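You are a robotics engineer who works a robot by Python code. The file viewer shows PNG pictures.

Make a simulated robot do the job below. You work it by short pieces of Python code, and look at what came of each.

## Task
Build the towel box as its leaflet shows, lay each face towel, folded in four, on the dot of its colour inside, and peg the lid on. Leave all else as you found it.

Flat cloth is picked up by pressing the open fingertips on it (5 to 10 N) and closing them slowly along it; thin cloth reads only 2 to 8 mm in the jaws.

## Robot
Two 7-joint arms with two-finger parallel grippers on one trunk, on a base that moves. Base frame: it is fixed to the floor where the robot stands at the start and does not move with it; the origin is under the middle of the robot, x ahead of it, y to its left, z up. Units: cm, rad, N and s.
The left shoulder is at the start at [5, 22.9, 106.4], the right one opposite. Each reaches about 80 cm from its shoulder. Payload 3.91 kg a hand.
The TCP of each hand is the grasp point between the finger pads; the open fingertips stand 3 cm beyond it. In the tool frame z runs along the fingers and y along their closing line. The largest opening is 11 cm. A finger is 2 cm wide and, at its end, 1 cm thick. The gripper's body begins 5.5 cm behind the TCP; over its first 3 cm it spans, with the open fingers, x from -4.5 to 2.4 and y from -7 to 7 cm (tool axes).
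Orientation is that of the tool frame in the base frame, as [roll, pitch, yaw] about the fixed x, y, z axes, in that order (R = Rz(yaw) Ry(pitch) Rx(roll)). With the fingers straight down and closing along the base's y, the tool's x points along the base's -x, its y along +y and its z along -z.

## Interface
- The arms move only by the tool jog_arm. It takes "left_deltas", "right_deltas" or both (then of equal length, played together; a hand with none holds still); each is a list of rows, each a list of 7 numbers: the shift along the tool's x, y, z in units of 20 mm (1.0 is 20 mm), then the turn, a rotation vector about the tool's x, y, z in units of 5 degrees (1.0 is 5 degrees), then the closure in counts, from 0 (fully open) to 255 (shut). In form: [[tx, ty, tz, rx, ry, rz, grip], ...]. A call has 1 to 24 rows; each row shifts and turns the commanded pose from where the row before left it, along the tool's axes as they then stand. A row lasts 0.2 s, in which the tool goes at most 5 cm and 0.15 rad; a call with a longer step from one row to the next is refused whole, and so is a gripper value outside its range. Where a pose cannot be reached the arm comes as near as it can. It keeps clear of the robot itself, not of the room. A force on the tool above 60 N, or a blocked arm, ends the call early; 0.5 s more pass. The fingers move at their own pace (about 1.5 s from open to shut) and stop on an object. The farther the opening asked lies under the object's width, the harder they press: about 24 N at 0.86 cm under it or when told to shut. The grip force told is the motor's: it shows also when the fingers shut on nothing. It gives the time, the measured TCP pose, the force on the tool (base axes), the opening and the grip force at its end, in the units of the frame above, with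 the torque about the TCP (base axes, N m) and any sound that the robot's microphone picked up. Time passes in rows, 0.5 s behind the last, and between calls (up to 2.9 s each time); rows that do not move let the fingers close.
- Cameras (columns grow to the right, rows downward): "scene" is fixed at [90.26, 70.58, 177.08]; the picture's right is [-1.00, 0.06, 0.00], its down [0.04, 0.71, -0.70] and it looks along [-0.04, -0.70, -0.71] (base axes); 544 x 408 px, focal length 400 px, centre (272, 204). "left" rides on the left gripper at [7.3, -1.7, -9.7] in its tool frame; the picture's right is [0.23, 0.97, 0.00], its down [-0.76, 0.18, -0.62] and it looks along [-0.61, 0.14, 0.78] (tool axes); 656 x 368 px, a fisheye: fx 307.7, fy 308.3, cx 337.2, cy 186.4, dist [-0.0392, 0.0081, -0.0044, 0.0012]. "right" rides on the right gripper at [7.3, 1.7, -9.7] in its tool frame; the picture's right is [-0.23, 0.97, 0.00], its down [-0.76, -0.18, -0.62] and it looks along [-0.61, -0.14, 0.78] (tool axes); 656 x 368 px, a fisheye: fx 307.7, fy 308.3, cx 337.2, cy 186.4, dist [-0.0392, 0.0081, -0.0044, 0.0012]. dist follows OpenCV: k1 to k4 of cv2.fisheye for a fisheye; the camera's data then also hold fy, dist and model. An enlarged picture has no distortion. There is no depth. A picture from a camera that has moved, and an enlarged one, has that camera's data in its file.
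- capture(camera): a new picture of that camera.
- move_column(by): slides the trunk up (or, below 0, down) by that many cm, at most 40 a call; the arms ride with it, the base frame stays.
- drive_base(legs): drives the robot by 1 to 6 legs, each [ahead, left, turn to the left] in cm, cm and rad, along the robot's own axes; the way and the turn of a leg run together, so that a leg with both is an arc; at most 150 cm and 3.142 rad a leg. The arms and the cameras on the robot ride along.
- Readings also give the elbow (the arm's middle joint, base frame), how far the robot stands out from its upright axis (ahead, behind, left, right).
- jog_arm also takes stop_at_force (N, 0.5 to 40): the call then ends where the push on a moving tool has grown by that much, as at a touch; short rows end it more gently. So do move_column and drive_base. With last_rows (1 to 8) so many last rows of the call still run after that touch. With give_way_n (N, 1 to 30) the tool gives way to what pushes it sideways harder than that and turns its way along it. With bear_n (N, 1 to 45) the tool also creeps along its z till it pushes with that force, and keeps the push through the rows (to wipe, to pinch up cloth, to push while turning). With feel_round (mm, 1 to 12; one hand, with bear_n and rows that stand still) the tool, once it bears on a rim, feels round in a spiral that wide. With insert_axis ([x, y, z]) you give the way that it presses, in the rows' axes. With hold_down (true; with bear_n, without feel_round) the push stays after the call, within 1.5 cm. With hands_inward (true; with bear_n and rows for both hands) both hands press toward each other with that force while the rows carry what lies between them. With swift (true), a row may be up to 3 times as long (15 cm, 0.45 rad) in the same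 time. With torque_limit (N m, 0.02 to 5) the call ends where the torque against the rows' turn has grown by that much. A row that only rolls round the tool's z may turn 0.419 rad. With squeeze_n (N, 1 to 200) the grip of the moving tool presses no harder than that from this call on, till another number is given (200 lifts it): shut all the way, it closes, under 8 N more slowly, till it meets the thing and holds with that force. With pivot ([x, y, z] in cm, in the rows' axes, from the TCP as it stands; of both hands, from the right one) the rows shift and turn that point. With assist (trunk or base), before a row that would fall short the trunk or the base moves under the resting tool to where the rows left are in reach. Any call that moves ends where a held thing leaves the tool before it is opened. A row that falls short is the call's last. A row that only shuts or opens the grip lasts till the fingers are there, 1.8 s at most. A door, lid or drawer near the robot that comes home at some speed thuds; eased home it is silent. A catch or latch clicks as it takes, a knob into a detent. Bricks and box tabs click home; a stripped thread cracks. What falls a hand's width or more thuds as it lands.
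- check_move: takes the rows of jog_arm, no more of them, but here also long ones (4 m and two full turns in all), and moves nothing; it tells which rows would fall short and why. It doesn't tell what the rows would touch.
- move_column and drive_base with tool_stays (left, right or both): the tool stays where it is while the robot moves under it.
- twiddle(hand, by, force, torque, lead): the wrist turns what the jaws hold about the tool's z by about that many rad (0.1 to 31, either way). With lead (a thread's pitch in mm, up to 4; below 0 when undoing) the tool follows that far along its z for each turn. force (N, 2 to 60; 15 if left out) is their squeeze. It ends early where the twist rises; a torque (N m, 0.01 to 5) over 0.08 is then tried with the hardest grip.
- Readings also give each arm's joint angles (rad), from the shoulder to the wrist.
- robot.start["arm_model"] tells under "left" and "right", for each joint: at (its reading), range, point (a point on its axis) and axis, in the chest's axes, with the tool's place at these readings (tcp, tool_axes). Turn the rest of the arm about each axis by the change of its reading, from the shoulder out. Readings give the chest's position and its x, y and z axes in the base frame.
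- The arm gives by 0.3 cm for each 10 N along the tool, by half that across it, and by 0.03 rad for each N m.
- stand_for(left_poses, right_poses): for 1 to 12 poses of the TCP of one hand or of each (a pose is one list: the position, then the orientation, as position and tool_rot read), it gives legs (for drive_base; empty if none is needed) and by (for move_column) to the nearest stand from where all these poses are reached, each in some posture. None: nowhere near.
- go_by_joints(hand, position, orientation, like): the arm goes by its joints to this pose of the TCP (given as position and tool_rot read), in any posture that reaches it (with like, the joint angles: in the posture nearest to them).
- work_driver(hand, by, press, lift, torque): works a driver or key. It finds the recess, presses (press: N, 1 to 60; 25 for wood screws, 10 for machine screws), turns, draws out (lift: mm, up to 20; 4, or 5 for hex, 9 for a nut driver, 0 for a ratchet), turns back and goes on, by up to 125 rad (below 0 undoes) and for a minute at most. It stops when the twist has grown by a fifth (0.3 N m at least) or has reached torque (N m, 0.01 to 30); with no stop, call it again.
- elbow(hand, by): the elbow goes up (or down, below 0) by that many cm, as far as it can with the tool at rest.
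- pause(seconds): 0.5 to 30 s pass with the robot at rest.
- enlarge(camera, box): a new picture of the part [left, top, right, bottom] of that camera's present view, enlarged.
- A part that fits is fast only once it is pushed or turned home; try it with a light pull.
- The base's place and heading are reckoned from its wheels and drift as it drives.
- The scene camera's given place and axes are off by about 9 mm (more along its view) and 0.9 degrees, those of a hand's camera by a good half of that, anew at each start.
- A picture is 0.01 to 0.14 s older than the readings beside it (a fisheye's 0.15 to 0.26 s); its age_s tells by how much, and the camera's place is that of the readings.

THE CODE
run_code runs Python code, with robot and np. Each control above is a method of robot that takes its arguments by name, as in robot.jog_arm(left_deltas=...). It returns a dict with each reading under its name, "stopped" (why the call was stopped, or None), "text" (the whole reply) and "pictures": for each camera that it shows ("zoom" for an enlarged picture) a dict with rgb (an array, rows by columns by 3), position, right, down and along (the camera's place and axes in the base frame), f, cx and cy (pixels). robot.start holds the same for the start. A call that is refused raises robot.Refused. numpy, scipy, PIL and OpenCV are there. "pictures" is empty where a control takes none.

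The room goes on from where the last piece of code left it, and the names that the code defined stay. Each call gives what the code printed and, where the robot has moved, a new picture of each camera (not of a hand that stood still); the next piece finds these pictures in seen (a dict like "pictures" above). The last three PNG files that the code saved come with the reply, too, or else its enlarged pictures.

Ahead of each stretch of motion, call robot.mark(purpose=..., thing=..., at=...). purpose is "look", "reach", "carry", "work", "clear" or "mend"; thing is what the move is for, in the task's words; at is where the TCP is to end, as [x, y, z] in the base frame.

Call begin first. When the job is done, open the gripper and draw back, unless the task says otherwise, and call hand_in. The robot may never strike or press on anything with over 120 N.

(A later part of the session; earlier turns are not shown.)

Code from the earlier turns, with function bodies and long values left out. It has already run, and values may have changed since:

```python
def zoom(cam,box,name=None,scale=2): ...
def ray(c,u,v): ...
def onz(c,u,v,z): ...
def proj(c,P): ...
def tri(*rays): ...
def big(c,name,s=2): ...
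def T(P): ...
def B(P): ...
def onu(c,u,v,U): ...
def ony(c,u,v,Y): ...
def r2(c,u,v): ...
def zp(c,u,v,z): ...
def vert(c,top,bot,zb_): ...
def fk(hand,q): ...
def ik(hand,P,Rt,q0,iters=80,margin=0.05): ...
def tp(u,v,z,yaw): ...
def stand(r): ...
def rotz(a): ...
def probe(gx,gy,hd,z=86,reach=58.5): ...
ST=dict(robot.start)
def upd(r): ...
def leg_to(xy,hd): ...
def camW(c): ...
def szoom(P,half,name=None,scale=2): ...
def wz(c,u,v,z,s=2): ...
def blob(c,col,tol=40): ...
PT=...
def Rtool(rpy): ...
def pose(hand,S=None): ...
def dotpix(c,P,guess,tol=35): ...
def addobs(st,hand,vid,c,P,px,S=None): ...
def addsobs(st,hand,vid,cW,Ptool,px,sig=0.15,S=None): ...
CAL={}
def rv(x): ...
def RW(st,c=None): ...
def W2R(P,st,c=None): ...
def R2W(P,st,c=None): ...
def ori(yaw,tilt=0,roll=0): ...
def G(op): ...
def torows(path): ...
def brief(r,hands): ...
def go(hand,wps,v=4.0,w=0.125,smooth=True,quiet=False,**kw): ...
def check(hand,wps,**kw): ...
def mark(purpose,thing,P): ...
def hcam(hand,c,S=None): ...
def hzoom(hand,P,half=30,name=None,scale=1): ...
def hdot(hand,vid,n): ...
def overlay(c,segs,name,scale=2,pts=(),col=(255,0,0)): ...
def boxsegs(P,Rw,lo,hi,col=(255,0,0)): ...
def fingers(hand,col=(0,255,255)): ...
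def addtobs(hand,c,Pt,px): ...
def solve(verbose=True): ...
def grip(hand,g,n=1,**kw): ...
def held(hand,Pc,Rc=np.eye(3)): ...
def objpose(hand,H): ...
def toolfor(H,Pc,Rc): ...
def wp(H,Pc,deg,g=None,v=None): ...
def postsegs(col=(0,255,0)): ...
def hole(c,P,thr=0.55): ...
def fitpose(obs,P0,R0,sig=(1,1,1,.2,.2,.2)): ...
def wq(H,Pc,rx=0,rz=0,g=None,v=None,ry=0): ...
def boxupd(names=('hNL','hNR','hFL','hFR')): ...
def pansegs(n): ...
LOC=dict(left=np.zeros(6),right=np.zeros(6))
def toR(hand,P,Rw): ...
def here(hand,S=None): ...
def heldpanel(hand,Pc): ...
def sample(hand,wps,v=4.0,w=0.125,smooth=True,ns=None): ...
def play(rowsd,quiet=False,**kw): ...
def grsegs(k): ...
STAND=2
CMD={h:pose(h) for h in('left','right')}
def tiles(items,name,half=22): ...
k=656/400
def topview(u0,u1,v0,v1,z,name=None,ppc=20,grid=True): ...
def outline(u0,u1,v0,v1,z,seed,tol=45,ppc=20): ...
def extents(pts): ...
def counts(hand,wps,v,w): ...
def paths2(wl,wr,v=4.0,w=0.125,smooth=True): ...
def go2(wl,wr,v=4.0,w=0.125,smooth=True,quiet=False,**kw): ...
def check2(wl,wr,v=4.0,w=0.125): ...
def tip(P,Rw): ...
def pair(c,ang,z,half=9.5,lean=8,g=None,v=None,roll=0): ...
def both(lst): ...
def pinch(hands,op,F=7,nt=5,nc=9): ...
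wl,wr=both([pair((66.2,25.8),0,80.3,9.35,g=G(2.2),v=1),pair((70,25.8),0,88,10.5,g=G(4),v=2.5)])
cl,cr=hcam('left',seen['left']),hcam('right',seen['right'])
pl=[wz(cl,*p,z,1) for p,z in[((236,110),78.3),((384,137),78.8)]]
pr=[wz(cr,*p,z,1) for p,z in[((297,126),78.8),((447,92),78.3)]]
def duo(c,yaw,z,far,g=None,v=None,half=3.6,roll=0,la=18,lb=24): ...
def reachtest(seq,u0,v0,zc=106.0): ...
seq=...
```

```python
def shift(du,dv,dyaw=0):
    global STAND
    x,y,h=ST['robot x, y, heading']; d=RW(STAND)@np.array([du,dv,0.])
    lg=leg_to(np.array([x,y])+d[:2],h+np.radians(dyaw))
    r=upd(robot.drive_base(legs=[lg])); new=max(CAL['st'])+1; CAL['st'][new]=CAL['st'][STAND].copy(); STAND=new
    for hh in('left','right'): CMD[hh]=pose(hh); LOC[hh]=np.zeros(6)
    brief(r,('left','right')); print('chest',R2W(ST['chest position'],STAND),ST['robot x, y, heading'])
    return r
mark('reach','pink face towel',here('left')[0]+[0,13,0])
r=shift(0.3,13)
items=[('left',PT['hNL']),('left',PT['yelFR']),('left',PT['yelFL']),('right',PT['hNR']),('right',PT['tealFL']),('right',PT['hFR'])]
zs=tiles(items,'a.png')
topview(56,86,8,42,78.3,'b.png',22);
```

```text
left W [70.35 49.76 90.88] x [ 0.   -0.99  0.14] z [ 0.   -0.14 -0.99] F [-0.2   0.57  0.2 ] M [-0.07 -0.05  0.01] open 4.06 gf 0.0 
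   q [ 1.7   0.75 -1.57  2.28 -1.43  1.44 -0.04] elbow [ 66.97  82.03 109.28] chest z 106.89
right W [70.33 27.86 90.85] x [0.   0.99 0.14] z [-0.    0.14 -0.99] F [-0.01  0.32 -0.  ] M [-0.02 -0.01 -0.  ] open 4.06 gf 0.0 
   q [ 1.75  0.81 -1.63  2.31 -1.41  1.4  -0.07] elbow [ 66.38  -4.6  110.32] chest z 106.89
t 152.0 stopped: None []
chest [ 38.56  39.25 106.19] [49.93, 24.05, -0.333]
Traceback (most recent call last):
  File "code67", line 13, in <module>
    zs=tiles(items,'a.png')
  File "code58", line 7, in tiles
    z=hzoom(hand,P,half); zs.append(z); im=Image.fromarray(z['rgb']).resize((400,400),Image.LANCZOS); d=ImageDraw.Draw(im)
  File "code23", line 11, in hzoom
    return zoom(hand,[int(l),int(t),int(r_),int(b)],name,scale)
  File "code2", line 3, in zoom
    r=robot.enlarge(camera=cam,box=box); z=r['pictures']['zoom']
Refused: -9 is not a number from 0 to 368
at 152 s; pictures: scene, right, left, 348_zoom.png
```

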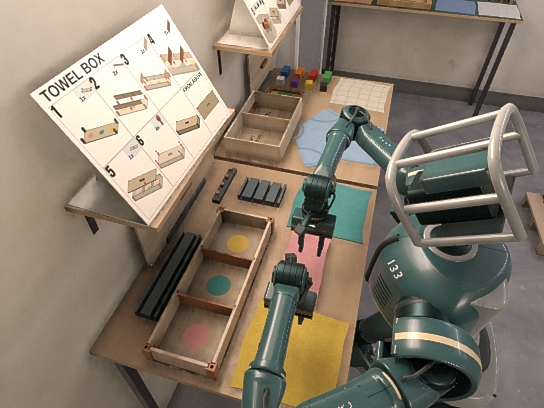

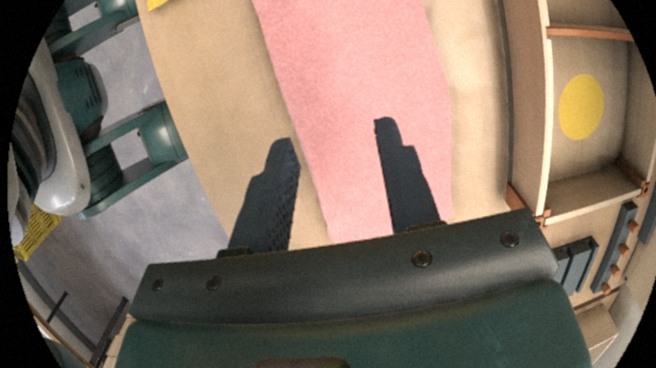

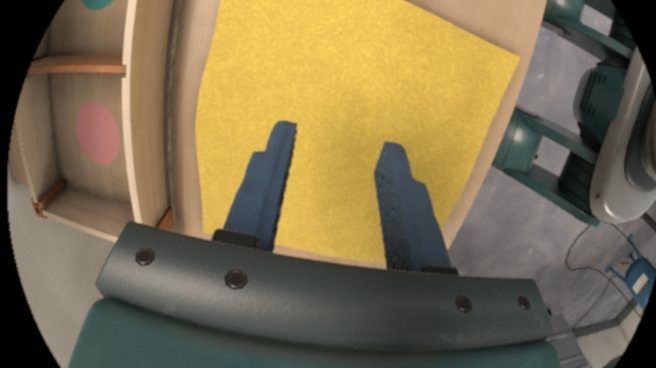

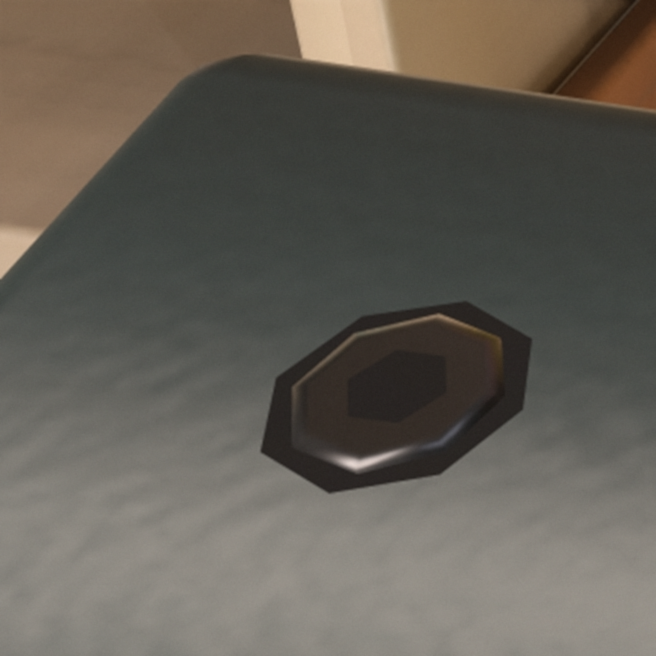

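```python
hdot('left',13,'pink'); hdot('right',14,'yel')
items=[('left',PT['hFL']),('right',PT['hNR']),('right',PT['hFR'])]
zs=tiles(items,'a.png')
topview(56,86,8,42,78.3,'b.png',22);
```

```text
pink [440.59 391.64] [429.95 381.35] (6.954153060913086, 6.962425708770752)
yel [222.96 365.75] [221.51 385.77] (6.845309257507324, 6.90253210067749)
at 152 s; pictures: a.png, b.png
```

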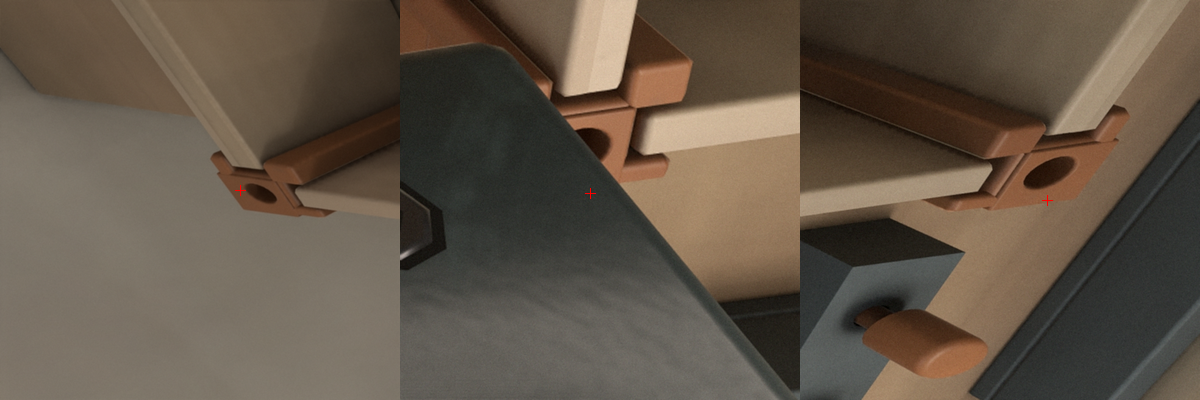

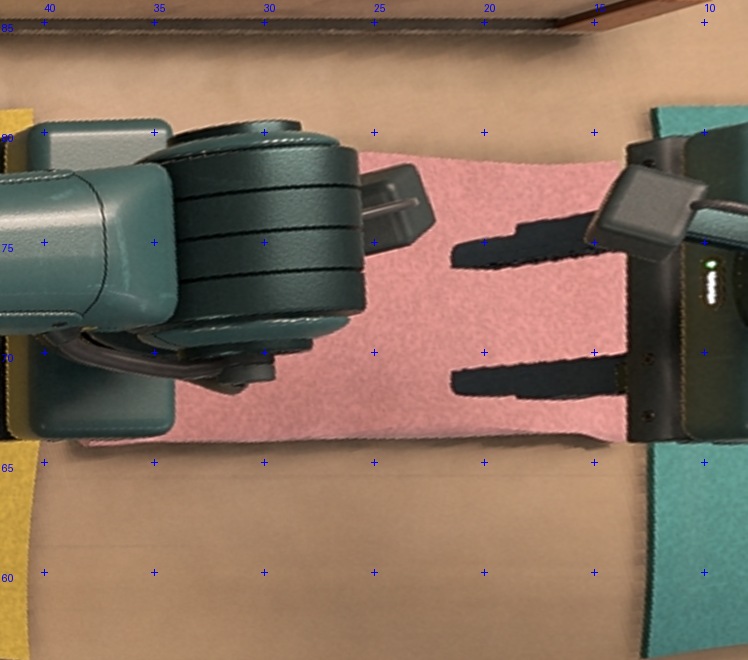

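```python
addobs(STAND,'left',13,zs[0],PT['hFL'],(259*k,193.5*k)); addobs(STAND,'right',14,zs[2],PT['hFR'],(249*k,172.5*k)); addobs(STAND,'right',14,zs[1],PT['hNR'],(185*k,148*k))
solve(); 
cS=(72.3,26.15); yS=1.5
a=duo(cS,yS,80.0,'right',g=G(4.4)); b=duo(cS,yS,83,'right',g=G(4.4),half=5)
wl=[((66,39,89),ori(-45,-18),G(4.4)),b[0],a[0]+(1.5,)]
wr=[((78.5,24,89),ori(45,8),G(4.4)),b[1],a[1]+(1.5,)]
check2(wl,wr); c=duo(cS,yS,78.4,'right'); check2(wl+[c[0]],wr+[c[1]])
```

```text
scale -0.0003 tilt deg [0.05 0.09] tz 0.53 stand {1: (array([0.33, 1.5 ]), 0.85), 2: (array([0.28, 0.5 ]), 0.0), 3: (array([0.43, 1.11]), -0.26)}
left cam [0.23 0.12 0.08] [0.58 0.1  0.36] hand [0.08 0.11 0.03] [-0.19 -0.28 -0.21]
right cam [ 0.24  0.07 -0.27] [0.08 0.1  0.13] hand [-0.08 -0.11 -0.04] [-0.1   0.09 -0.19]
res [0.8 1.5 1.3 0.8 2.7 0.4 1.  2.5 1.2 0.6 1.6 0.5 1.9 3.5 0.3 0.5 0.6 0.2 0.6 0.5 1.1 1.4 1.5 0.6 1.  0.2 0.4 0.4 0.1 0.3 0.3 1.  1.1 0.4 0.9 0.1 0.5
 0.1 0.2 0.5 0.2 0.4 1.2 0.9 0.6 0.8 1.2 1.6 0.7 0.4 2.4 1.4 0.5 0.9 1.4 0.9 0.4]
view 11 [0.   0.04 0.  ] [0.05 0.02 0.1 ]
view 12 [-0.   -0.04 -0.07] [-0.04  0.05 -0.08]
view 13 [0.02 0.04 0.08] [ 0.05 -0.09  0.04]
view 14 [-0.02 -0.04  0.04] [-0.03 -0.02 -0.02]
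19 rows; every row is in reach
20 rows; every row is in reach
at 152 s; pictures: scene
```

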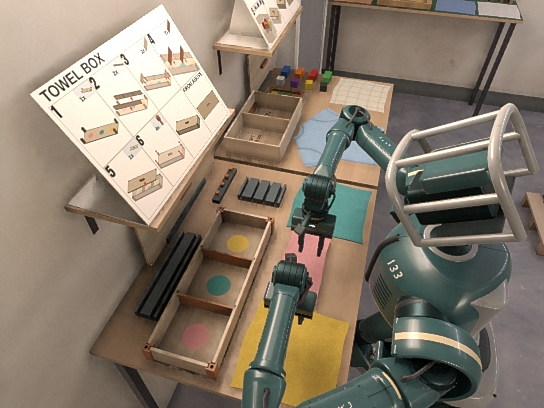

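```python
from scipy.spatial import cKDTree
def cloud(hand,op=4.4):
    pts=[]
    def bx(lo,hi,s=.6):
        g=np.array(np.meshgrid(*[np.linspace(a,b,max(2,int((b-a)/s)+1)) for a,b in zip(lo,hi)])).reshape(3,-1).T
        return g[((np.isclose(g,lo))|(np.isclose(g,hi))).any(1)]
    for s in(1,-1):
        y=sorted([s*op/2,s*(op/2+1.1)]); pts.append(bx((-1,y[0],0),(1,y[1],3))); y=sorted([s*op/2,s*(op/2+1.7)]); pts.append(bx((-1.2,y[0],-5.5),(1.2,y[1],0)))
    pts.append(bx((-2.4,-6,-10.5),(2.4,6,-5.5))); pts.append(bx((-4.5,-1.9,-10.8),(-2.4,1.9,-5.7)))
    cy=-1.7 if hand=='left' else 1.7
    al=np.array([-.61,-.14*np.sign(cy),.78]); rt=np.array([-.23*np.sign(cy),.97,0]); dn=np.cross(al,rt)
    pts.append(np.array([7.3,cy,-9.7])+bx((-1.5,-1.5,-2.9),(1.5,1.5,0))@np.array([rt,dn,al]))
    th=np.linspace(0,2*np.pi,36)
    for z in np.arange(-23,-10,.8): rr=3.7 if z>-15 else 4.5; pts.append(np.c_[rr*np.cos(th),rr*np.sin(th),0*th+z])
    return np.vstack(pts)
def gap(wl,wr,v=4.0,w=.125,op=4.4):
    ps=paths2(wl,wr,v,w); cl_,cr_=cloud('left',op),cloud('right',op); out=[]
    for (p,Rl,_),(q,Rr,_) in zip(ps['left'],ps['right']): out.append(cKDTree(p+cl_@Rl.T).query(q+cr_@Rr.T)[0].min())
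    return np.array(out).round(1)
g_=gap(wl,wr); print(g_); assert g_.min()>2
mark('reach','pink face towel',c[1][0])
r=go2(wl,wr)
szoom((72,26,84),14,'a.png');
```

```text
[3.9 3.7 3.6 4.2 5.7 6.9 6.1 6.3 6.9 6.2 5.1 4.8 5.3 5.6 5.7 6.  5.5 4.6 3.9 3.7]
left W [67.54 25.99 82.74] x [0.91 0.02 0.41] z [ 0.41  0.01 -0.91] F [0.51 0.93 0.2 ] M [-0.12  0.06 -0.03] open 4.35 gf 0.1 
   q [ 1.57 -0.25 -1.77  1.85 -1.97  1.61  2.15] elbow [ 72.9   52.   105.95] chest z 106.9
right W [76.8  26.17 82.84] x [ 0.95  0.03 -0.31] z [-0.31 -0.01 -0.95] F [0.09 0.03 0.8 ] M [ 0.02 -0.02  0.  ] open 4.35 gf 0.0 
   q [ 1.65  0.61 -1.84  1.82 -1.26  1.46  1.13] elbow [ 70.68  -0.3  107.87] chest z 106.9
t 156.0 stopped: None ["left joints allow a turn about the tool's z of: [5.236, -1.047]", "right joints allow a turn about the tool's z of: [1.92, -4.189]"]
at 156 s; pictures: scene, right, left, a.png
```

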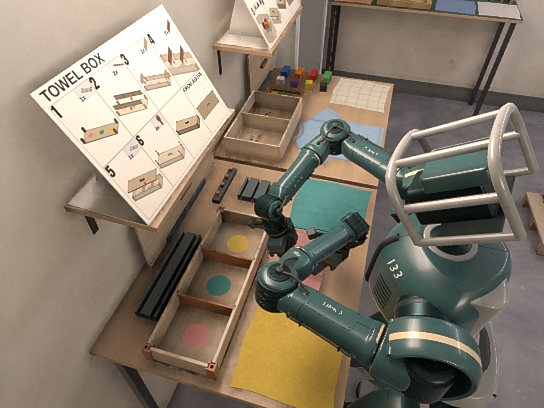

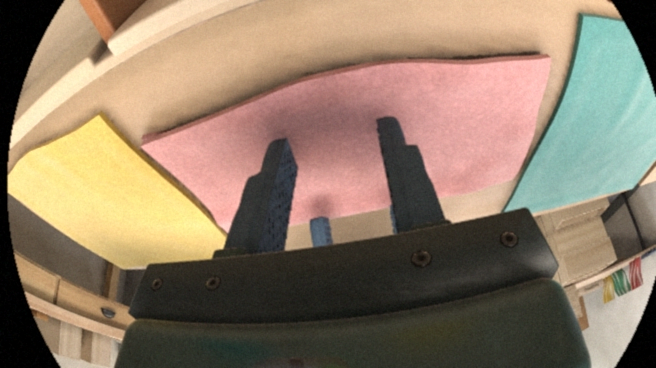

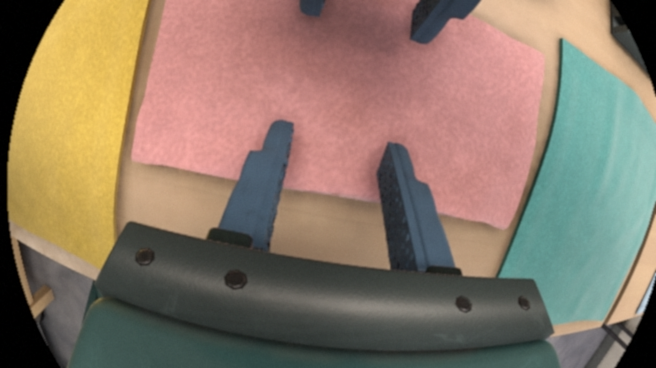

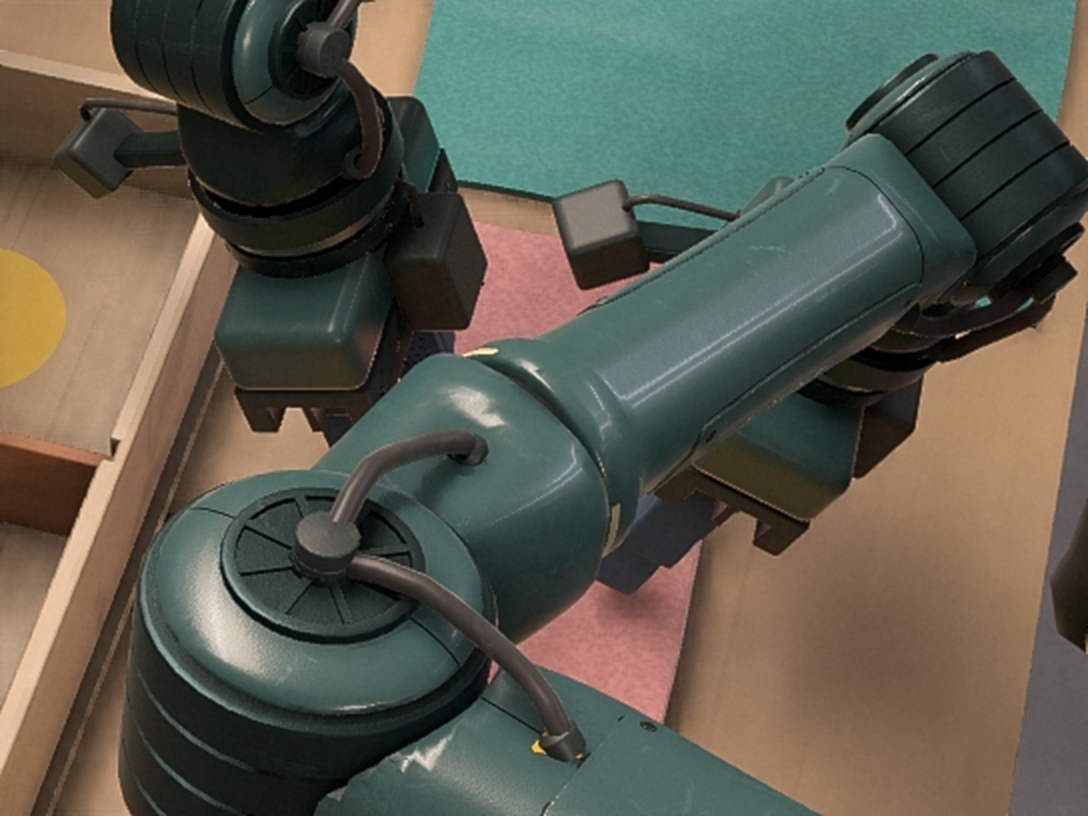

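```python
cl,cr=hcam('left',seen['left']),hcam('right',seen['right'])
pl=[wz(cl,*p,z,1) for p,z in[((132,160),78.8),((507,229),78.8)]]; pr=[wz(cr,*p,z,1) for p,z in[((141,147),78.3),((551,56),78.3)]]
print(pl,np.mean(pl,0),pr,np.mean(pr,0))
vm=(np.mean(pl,0)[1]+np.mean(pr,0)[1])/2; cS=(72.3,vm+.4); print(cS)
c=duo(cS,yS,78.75,'right')
r=go2([c[0]],[c[1]],v=.8,stop_at_force=5)
r=pinch(['left','right'],4.4,F=8,nt=3,nc=8)
zoom('left',[200,0,480,230],'a.png',1); zoom('right',[200,0,480,230],'b.png',1);
```

```text
[array([65.68, 37.72, 78.8 ]), array([66.24, 13.5 , 78.8 ])] [65.96 25.61 78.8 ] [array([77.57, 38.28, 78.3 ]), array([78.65, 13.9 , 78.3 ])] [78.11 26.09 78.3 ]
(72.3, np.float64(26.250680276254133))
left W [67.51 26.01 81.45] x [0.91 0.02 0.41] z [ 0.41  0.01 -0.91] F [0.65 0.55 0.2 ] M [-0.06  0.08 -0.01] open 4.35 gf 0.0 
   q [ 1.55 -0.26 -1.8   1.84 -2.    1.59  2.16] elbow [ 72.83  51.87 105.24] chest z 106.9
right W [76.85 26.35 81.61] x [ 0.95  0.03 -0.31] z [-0.31 -0.01 -0.95] F [-0.07  0.19  1.6 ] M [-0.01 -0.03  0.  ] open 4.35 gf 0.0 
   q [ 1.62  0.6  -1.85  1.8  -1.29  1.44  1.13] elbow [ 70.89   0.01 107.26] chest z 106.9
t 157.3 stopped: None ["left joints allow a turn about the tool's z of: [5.236, -1.047]", "right joints allow a turn about the tool's z of: [1.92, -4.189]"]
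left W [67.78 26.05 81.05] x [0.91 0.02 0.41] z [ 0.41  0.   -0.91] F [ 0.52 -1.18  7.6 ] M [-0.1   0.09 -0.05] open 0.96 gf 23.8 
   q [ 1.54 -0.25 -1.81  1.84 -2.02  1.58  2.16] elbow [ 72.86  52.1  105.04] chest z 106.89
right W [76.66 26.38 81.35] x [ 0.95  0.02 -0.31] z [-0.31 -0.01 -0.95] F [-1.05  1.12  8.1 ] M [ 0.04 -0.01  0.  ] open 0.96 gf 24.5 
   q [ 1.62  0.6  -1.85  1.81 -1.29  1.44  1.14] elbow [ 70.91   0.02 107.07] chest z 106.89
t 161.5 stopped: None ["left joints allow a turn about the tool's z of: [5.236, -1.222]", "right joints allow a turn about the tool's z of: [1.92, -4.189]"]
at 161 s; pictures: scene, right, left, a.png, b.png
```

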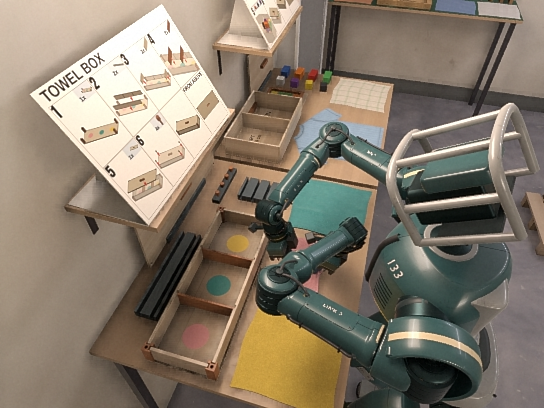

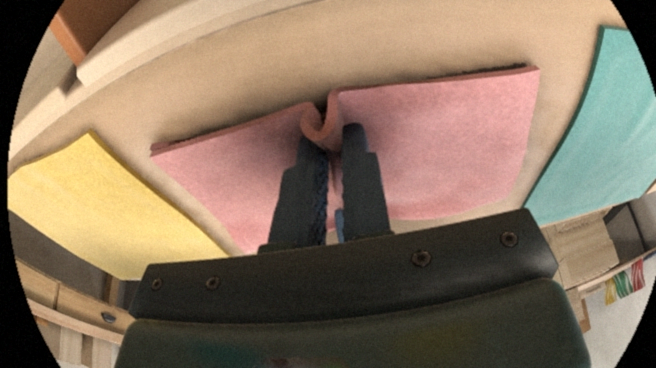

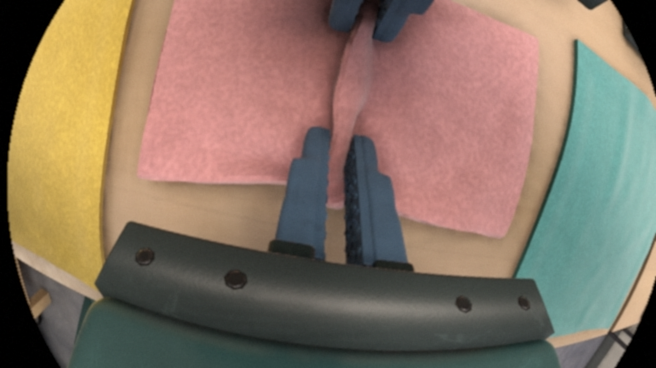

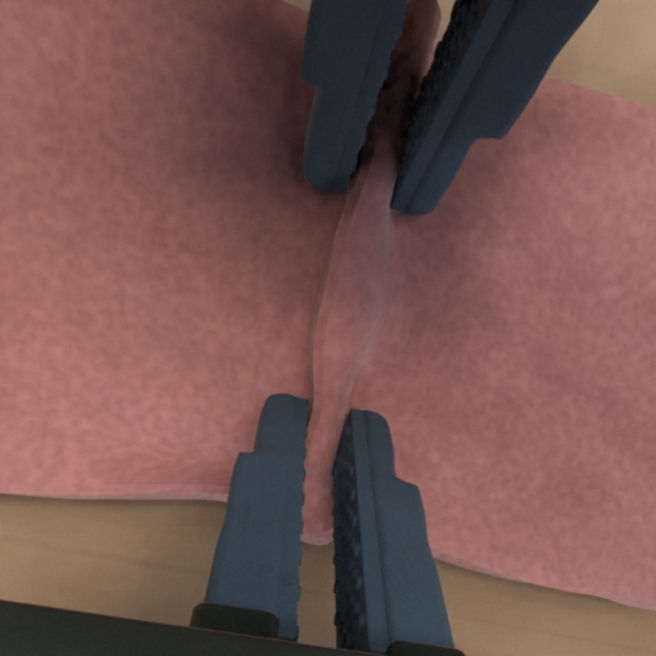

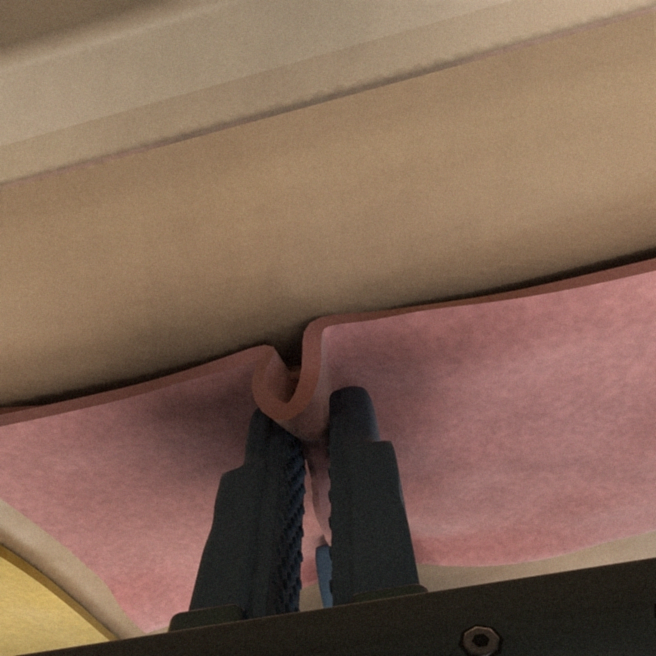

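```python
def D(c,yaw,z,far,half,**kw): return duo(c,yaw,z,far,half=half,**kw)
hf=3.4; c0=(72.35,26.2); vd=55.8
seq1=[D(c0,yS,81.5,'right',hf,v=1.2,g=255),D((73,26.5),0,90,'right',hf,v=2.5),D((75,32),-20,96,'right',hf,v=3),D((81,45),-60,97,'right',hf,roll=8,v=3.5),D((92,vd),-90,96.5,'right',hf,roll=15,v=3)]
seq2=[D((94,vd),-90,92,'right',hf,roll=22,v=1.8),D((100,vd),-90,91,'right',hf,roll=24,v=1.5)]
seq3=[D((99,vd),-90,89.2,'right',hf,roll=21,v=1.2),D((91.5,vd),-90,81.7,'right',hf,roll=4,v=1.5),D((89.9,vd),-90,79.9,'right',hf,roll=0,v=1)]
print(gap(*both(seq1+seq2+seq3),op=1))
check2(*both(seq1)); check2(*both(seq1+seq2+seq3))
mark('carry','pink face towel',seq3[-1][1][0])
r=go2(*both(seq1),w=.11)
szoom((92,55,90),14,'a.png');
```

```text
[3.3 3.3 3.3 3.3 3.3 3.3 3.3 3.3 3.3 3.2 3.1 3.1 3.1 3.  2.8 2.7 2.8 2.9 3.1 3.  2.9 2.9 2.9 2.9 3.  3.1 3.1 3.1 3.1 3.1 3.1 3.1 3.1 3.1 3.1 3.1 3.1
 3.1 3.1 3.1 3.1 3.1 3.1 3.1 3.1 3.1]
25 rows; every row is in reach
45 rows; every row is in reach
left W [91.36 60.31 98.78] x [-0.1  -0.91  0.4 ] z [ 0.23 -0.41 -0.88] F [-0.36 -3.42  1.  ] M [-0.26  0.03 -0.01] open 0.7 gf 18.5 
   q [ 1.51  0.89 -1.19  1.61 -1.43  1.45 -0.91] elbow [ 63.89  84.49 105.67] chest z 106.89
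right W [91.08 51.81 98.91] x [ 0.08 -0.95 -0.3 ] z [ 0.25  0.31 -0.92] F [ 0.18  4.21 -0.1 ] M [0.18 0.   0.13] open 0.81 gf 21.3 
   q [ 1.97 -0.05 -1.83  1.16 -1.2   1.09  2.7 ] elbow [ 72.48  19.32 117.88] chest z 106.89
t 167.7 stopped: None ["left joints allow a turn about the tool's z of: [2.094, -3.84]", "right joints allow a turn about the tool's z of: [0.349, -5.76]"]
at 169 s; pictures: scene, right, left, a.png
```

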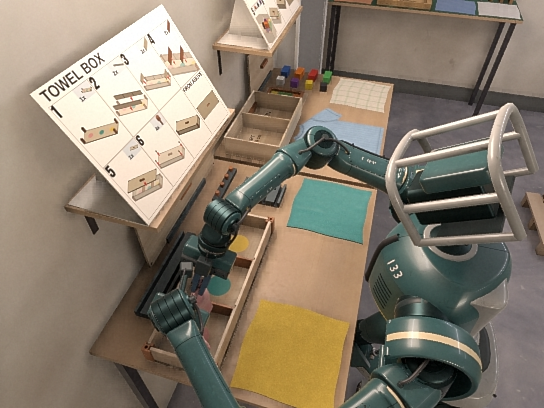

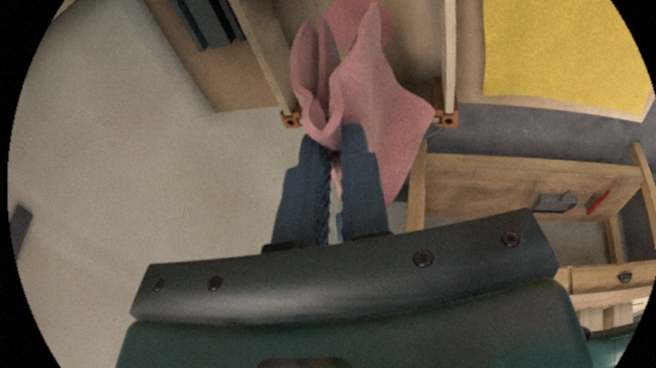

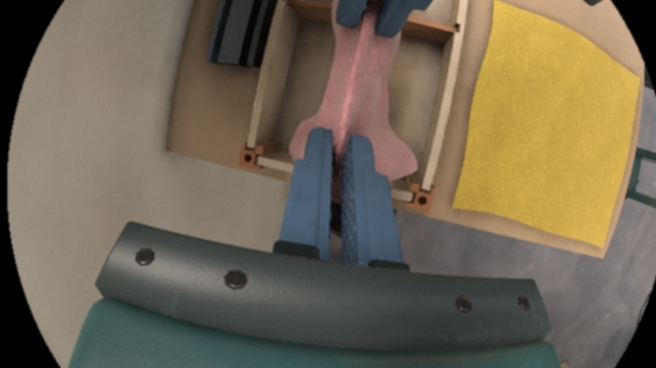

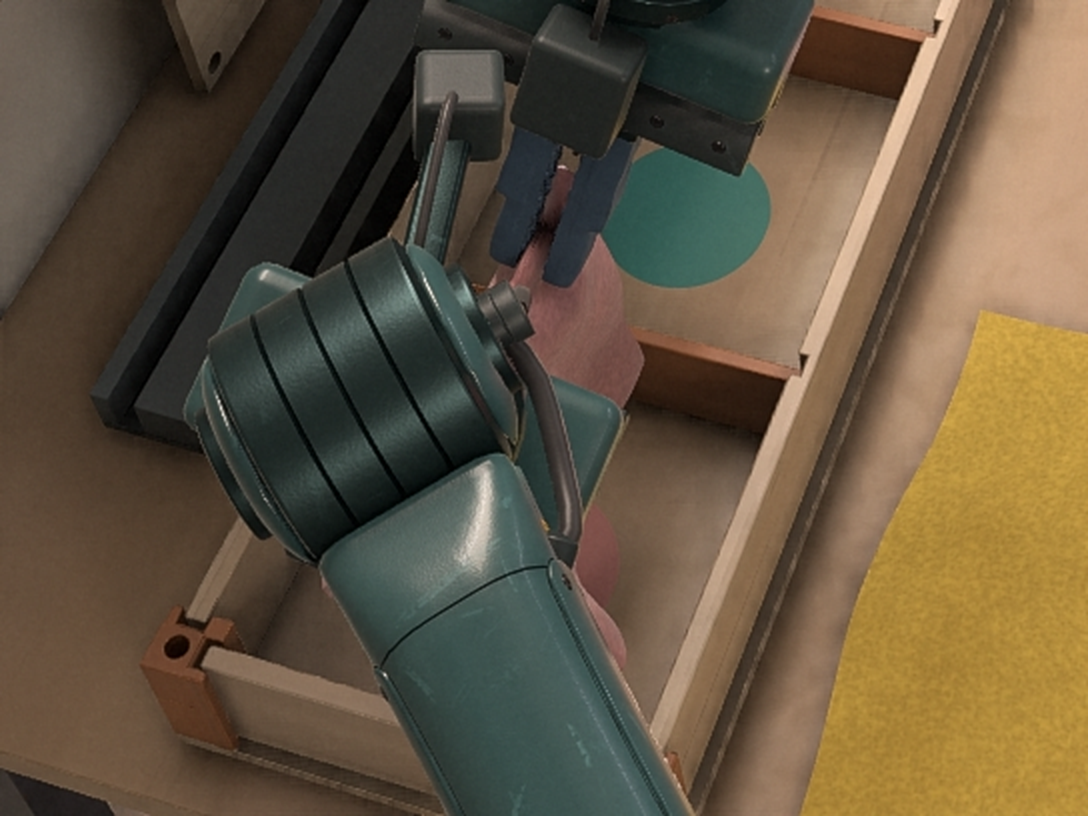

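```python
zoom('right',[260,0,460,220],'a.png',2); zoom('left',[260,0,440,200],'b.png',1);
```

```text
at 169 s; pictures: a.png, b.png
```

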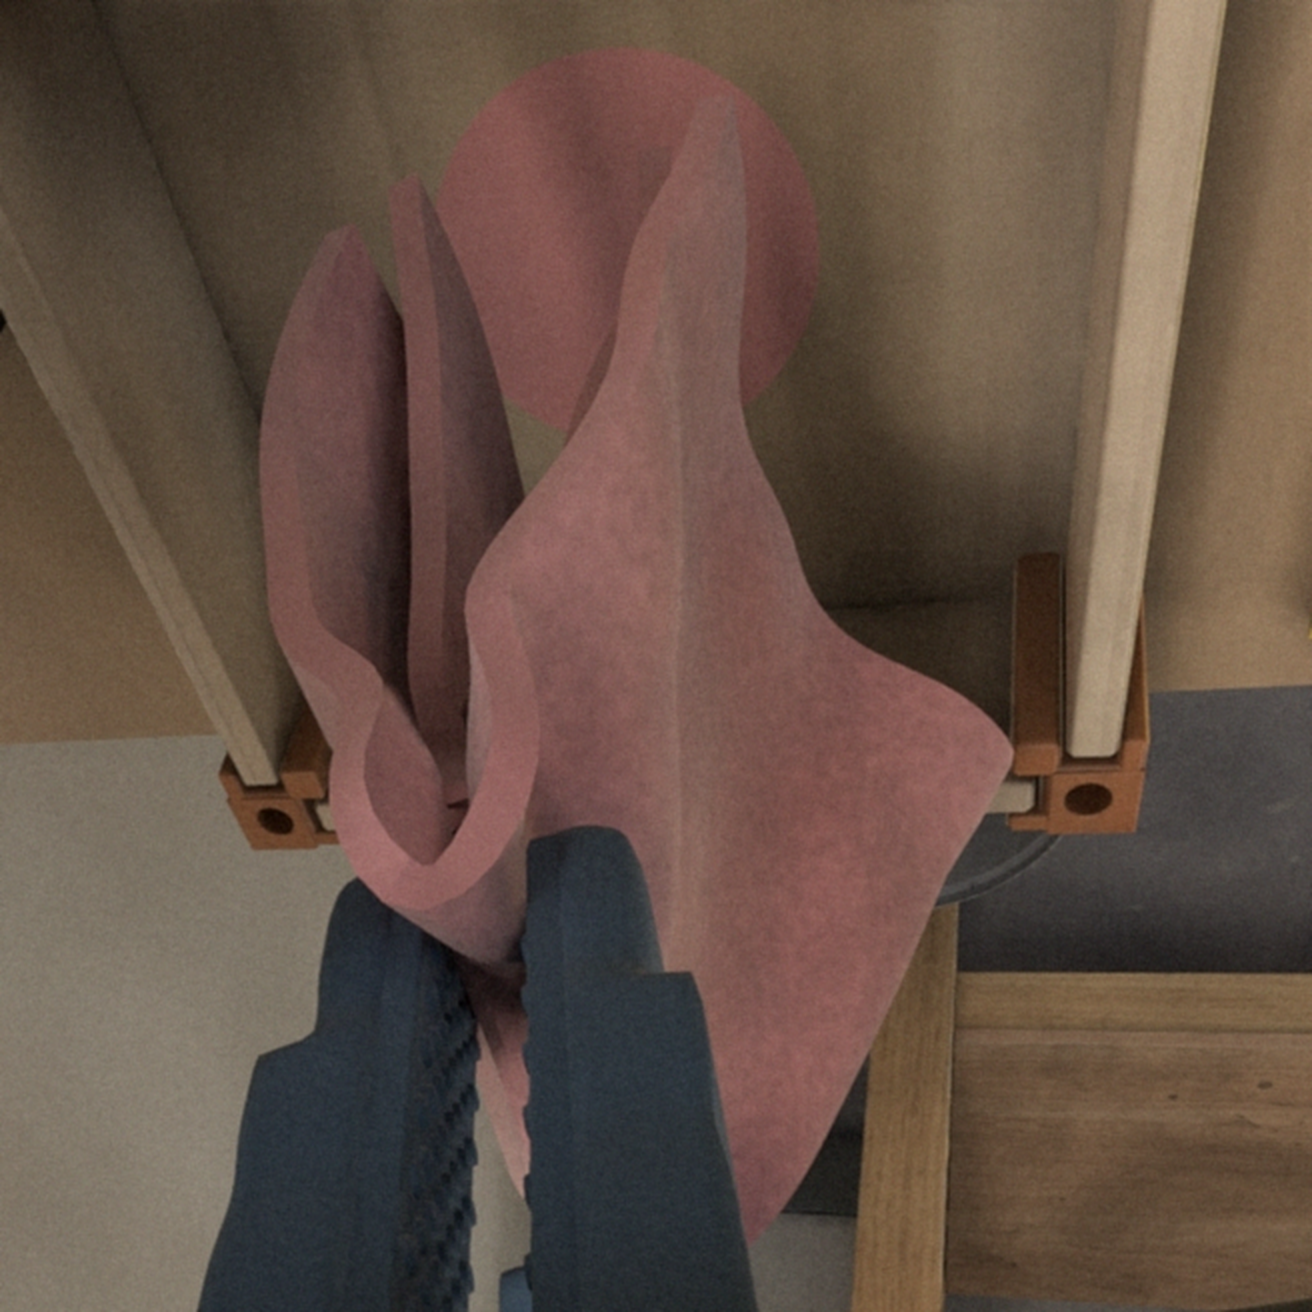

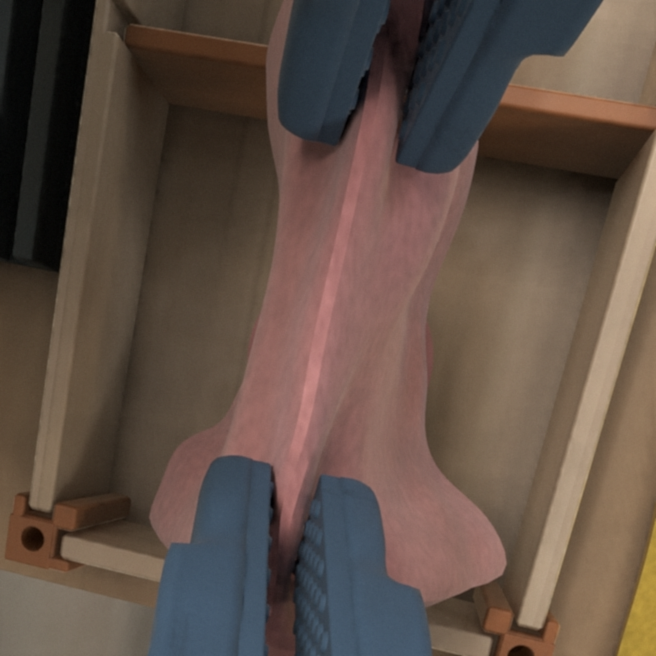

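```python
cl=hcam('left',seen['left']); print(wz(cl,415,170,86.5,1),wz(cl,292,150,86.5,1))
hf=3.2; vd=55.6
seqA=[D((82,vd),-90,95.5,'right',hf,roll=10,v=2.5),D((79.5,vd),-90,91,'right',hf,roll=8,v=2),D((88,vd),-90,89.5,'right',hf,roll=8,v=1.8),D((93,vd),-90,87,'right',hf,roll=12,v=1.5)]
seqB=[D((96.5,vd),-90,83,'right',hf,roll=16,v=1.2),D((98.8,vd),-90,80.0,'right',hf,roll=17,v=1)]
print(gap(*both(seqA+seqB),op=1).min()); check2(*both(seqA+seqB))
mark('carry','pink face towel',seqB[-1][1][0])
r=go2(*both(seqA),w=.11)
szoom((90,55,86),12,'a.png'); zoom('right',[240,0,520,240],'b.png',1);
```

```text
[87.16 60.37 86.5 ] [97.28 61.13 86.5 ]
2.7
27 rows; every row is in reach
left W [92.41 60.   89.38] x [-0.08 -0.92  0.4 ] z [ 0.19 -0.4  -0.9 ] F [-0.37 -1.62  0.7 ] M [-0.19  0.    0.01] open 0.7 gf 18.5 
   q [ 1.37  0.87 -1.28  1.57 -1.48  1.3  -0.97] elbow [ 64.08  84.02 102.7 ] chest z 106.94
right W [92.36 51.59 89.57] x [ 0.07 -0.95 -0.3 ] z [ 0.2   0.31 -0.93] F [-0.06  2.21  0.1 ] M [ 0.13 -0.01  0.08] open 0.81 gf 20.5 
   q [ 1.85 -0.1  -2.01  1.1  -1.13  0.93  2.63] elbow [ 73.47  20.75 114.16] chest z 106.94
t 172.7 stopped: None ["left joints allow a turn about the tool's z of: [1.92, -4.014]", "right joints allow a turn about the tool's z of: [0.349, -5.585]"]
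at 173 s; pictures: scene, right, left, a.png, b.png
```

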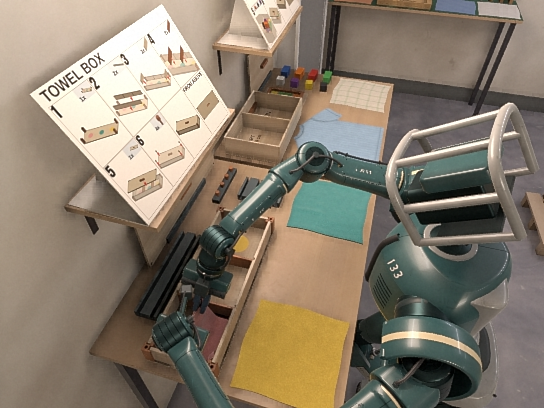

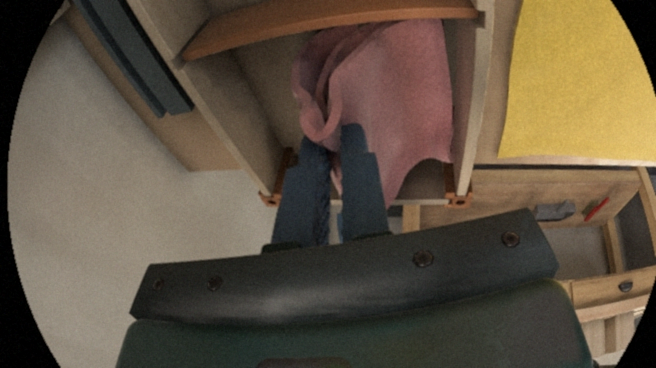

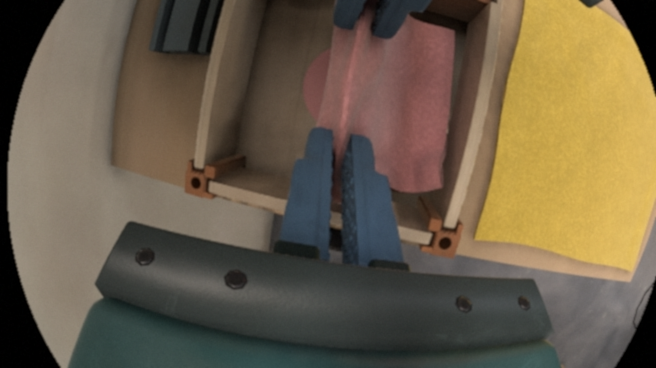

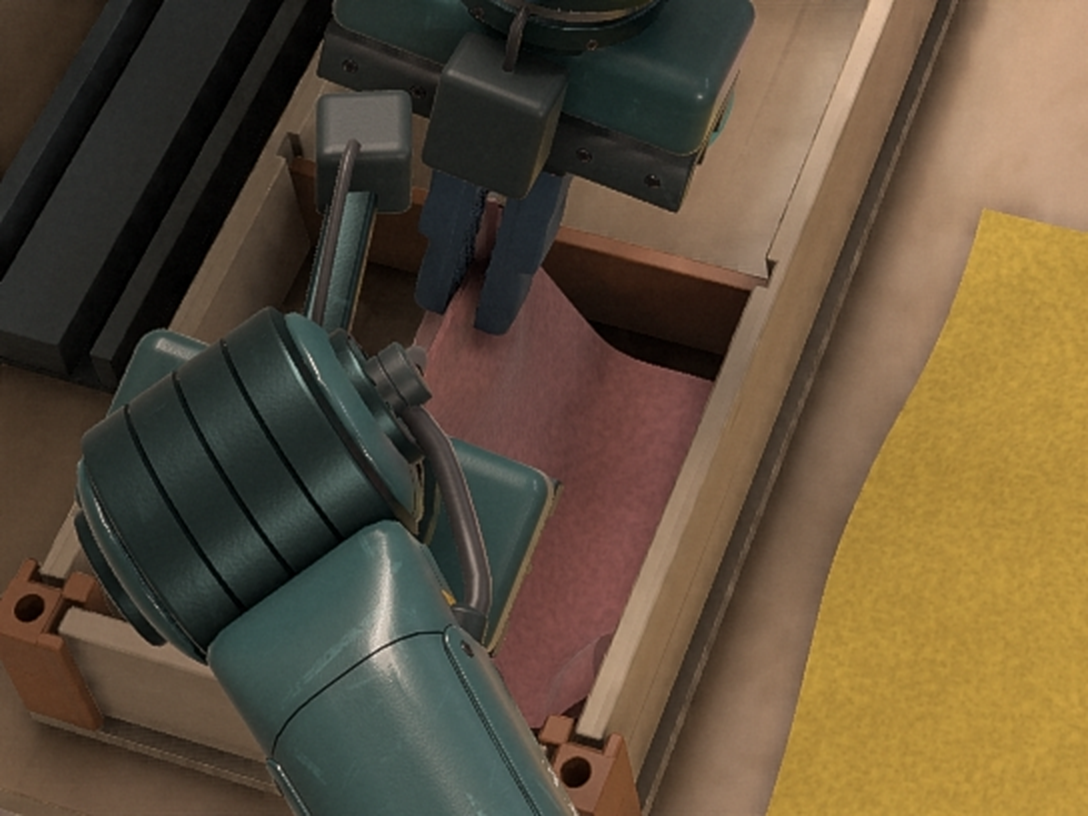

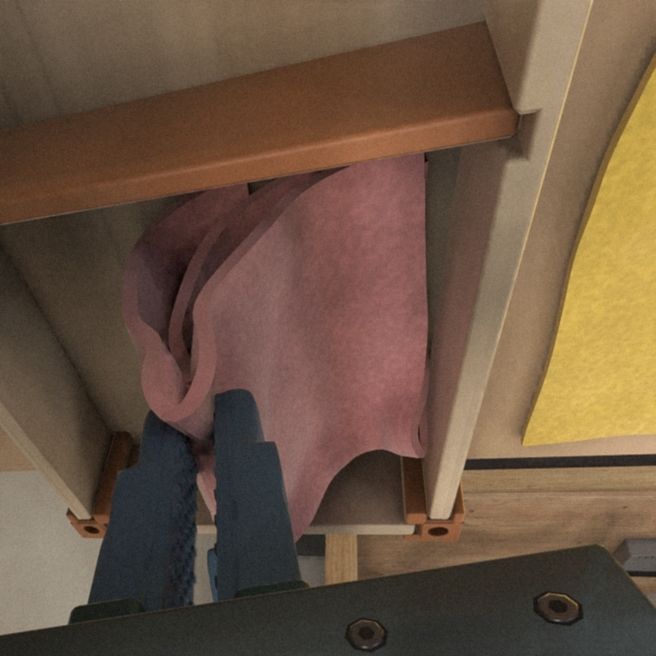

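```python
zr=zoom('right',[280,10,470,120],'a.png',2); cr=hcam('right',zr)
zl=zoom('left',[290,0,470,210],'b.png',1); cl=hcam('left',zl)
overlay(cr,[((u,49.8,78.5),(u,62,78.5),(0,255,0) if u%4==0 else (255,255,0)) for u in(86,88,90,92,94,96)],'a.png')
```

```text
at 173 s; pictures: b.png, a.png
```

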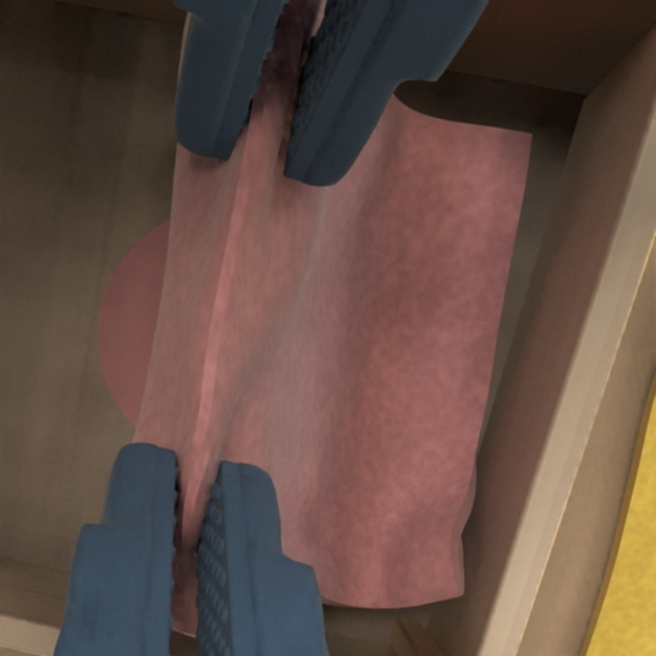

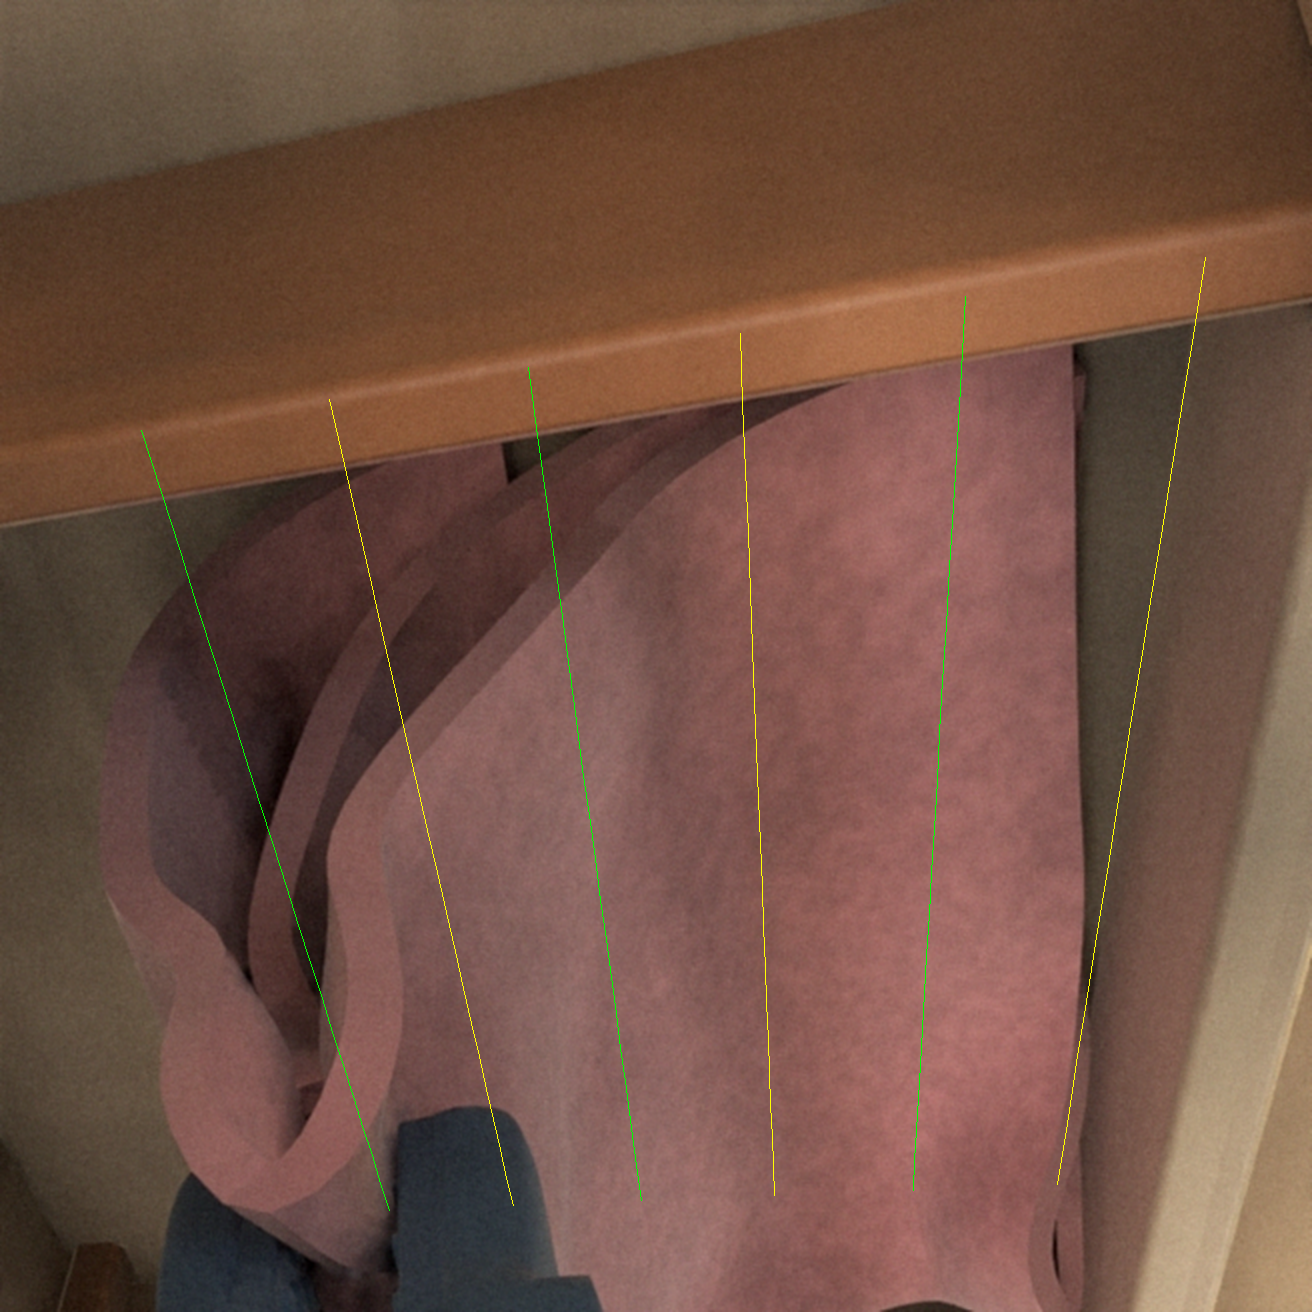

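```python
hf=3.15; vd=55.7
seqA=[D((90.5,vd),-90,95.5,'right',hf,roll=12,v=2.5),D((81,vd),-90,96,'right',hf,roll=10,v=2.5),D((79.5,vd),-90,90,'right',hf,roll=8,v=2),D((86,vd),-90,87.8,'right',hf,roll=8,v=1.8),D((90.3,vd),-90,83.3,'right',hf,roll=8,v=1.5),D((93,vd),-90,81.4,'right',hf,roll=10,v=1.2)]
seqB=[D((96.5,vd),-90,80.4,'right',hf,roll=14,v=1),D((99,vd),-90,80.2,'right',hf,roll=17,v=.8)]
print(gap(*both(seqA+seqB),op=1).min()); check2(*both(seqA+seqB))
mark('mend','pink face towel',seqB[-1][1][0])
r=go2(*both(seqA),w=.11)
szoom((90,55,84),12,'a.png'); zoom('right',[240,0,560,260],'b.png',1);
```

```text
2.6
33 rows; every row is in reach
left W [92.53 60.08 83.9 ] x [-0.07 -0.91  0.4 ] z [ 0.15 -0.41 -0.9 ] F [-0.38 -1.31  1.1 ] M [-0.17  0.    0.01] open 0.7 gf 18.3 
   q [ 1.28  0.85 -1.31  1.51 -1.51  1.23 -1.02] elbow [ 64.07  83.47 100.46] chest z 106.93
right W [92.41 51.66 84.08] x [ 0.06 -0.95 -0.31] z [ 0.16  0.32 -0.94] F [-0.25  2.14  0.1 ] M [ 0.12 -0.06  0.04] open 0.81 gf 21.2 
   q [ 1.76 -0.13 -2.07  1.05 -1.11  0.87  2.59] elbow [ 73.98  21.66 111.06] chest z 106.93
t 179.0 stopped: None ["left joints allow a turn about the tool's z of: [1.92, -4.014]", "right joints allow a turn about the tool's z of: [0.698, -5.585]"]
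at 179 s; pictures: scene, right, left, a.png, b.png
```

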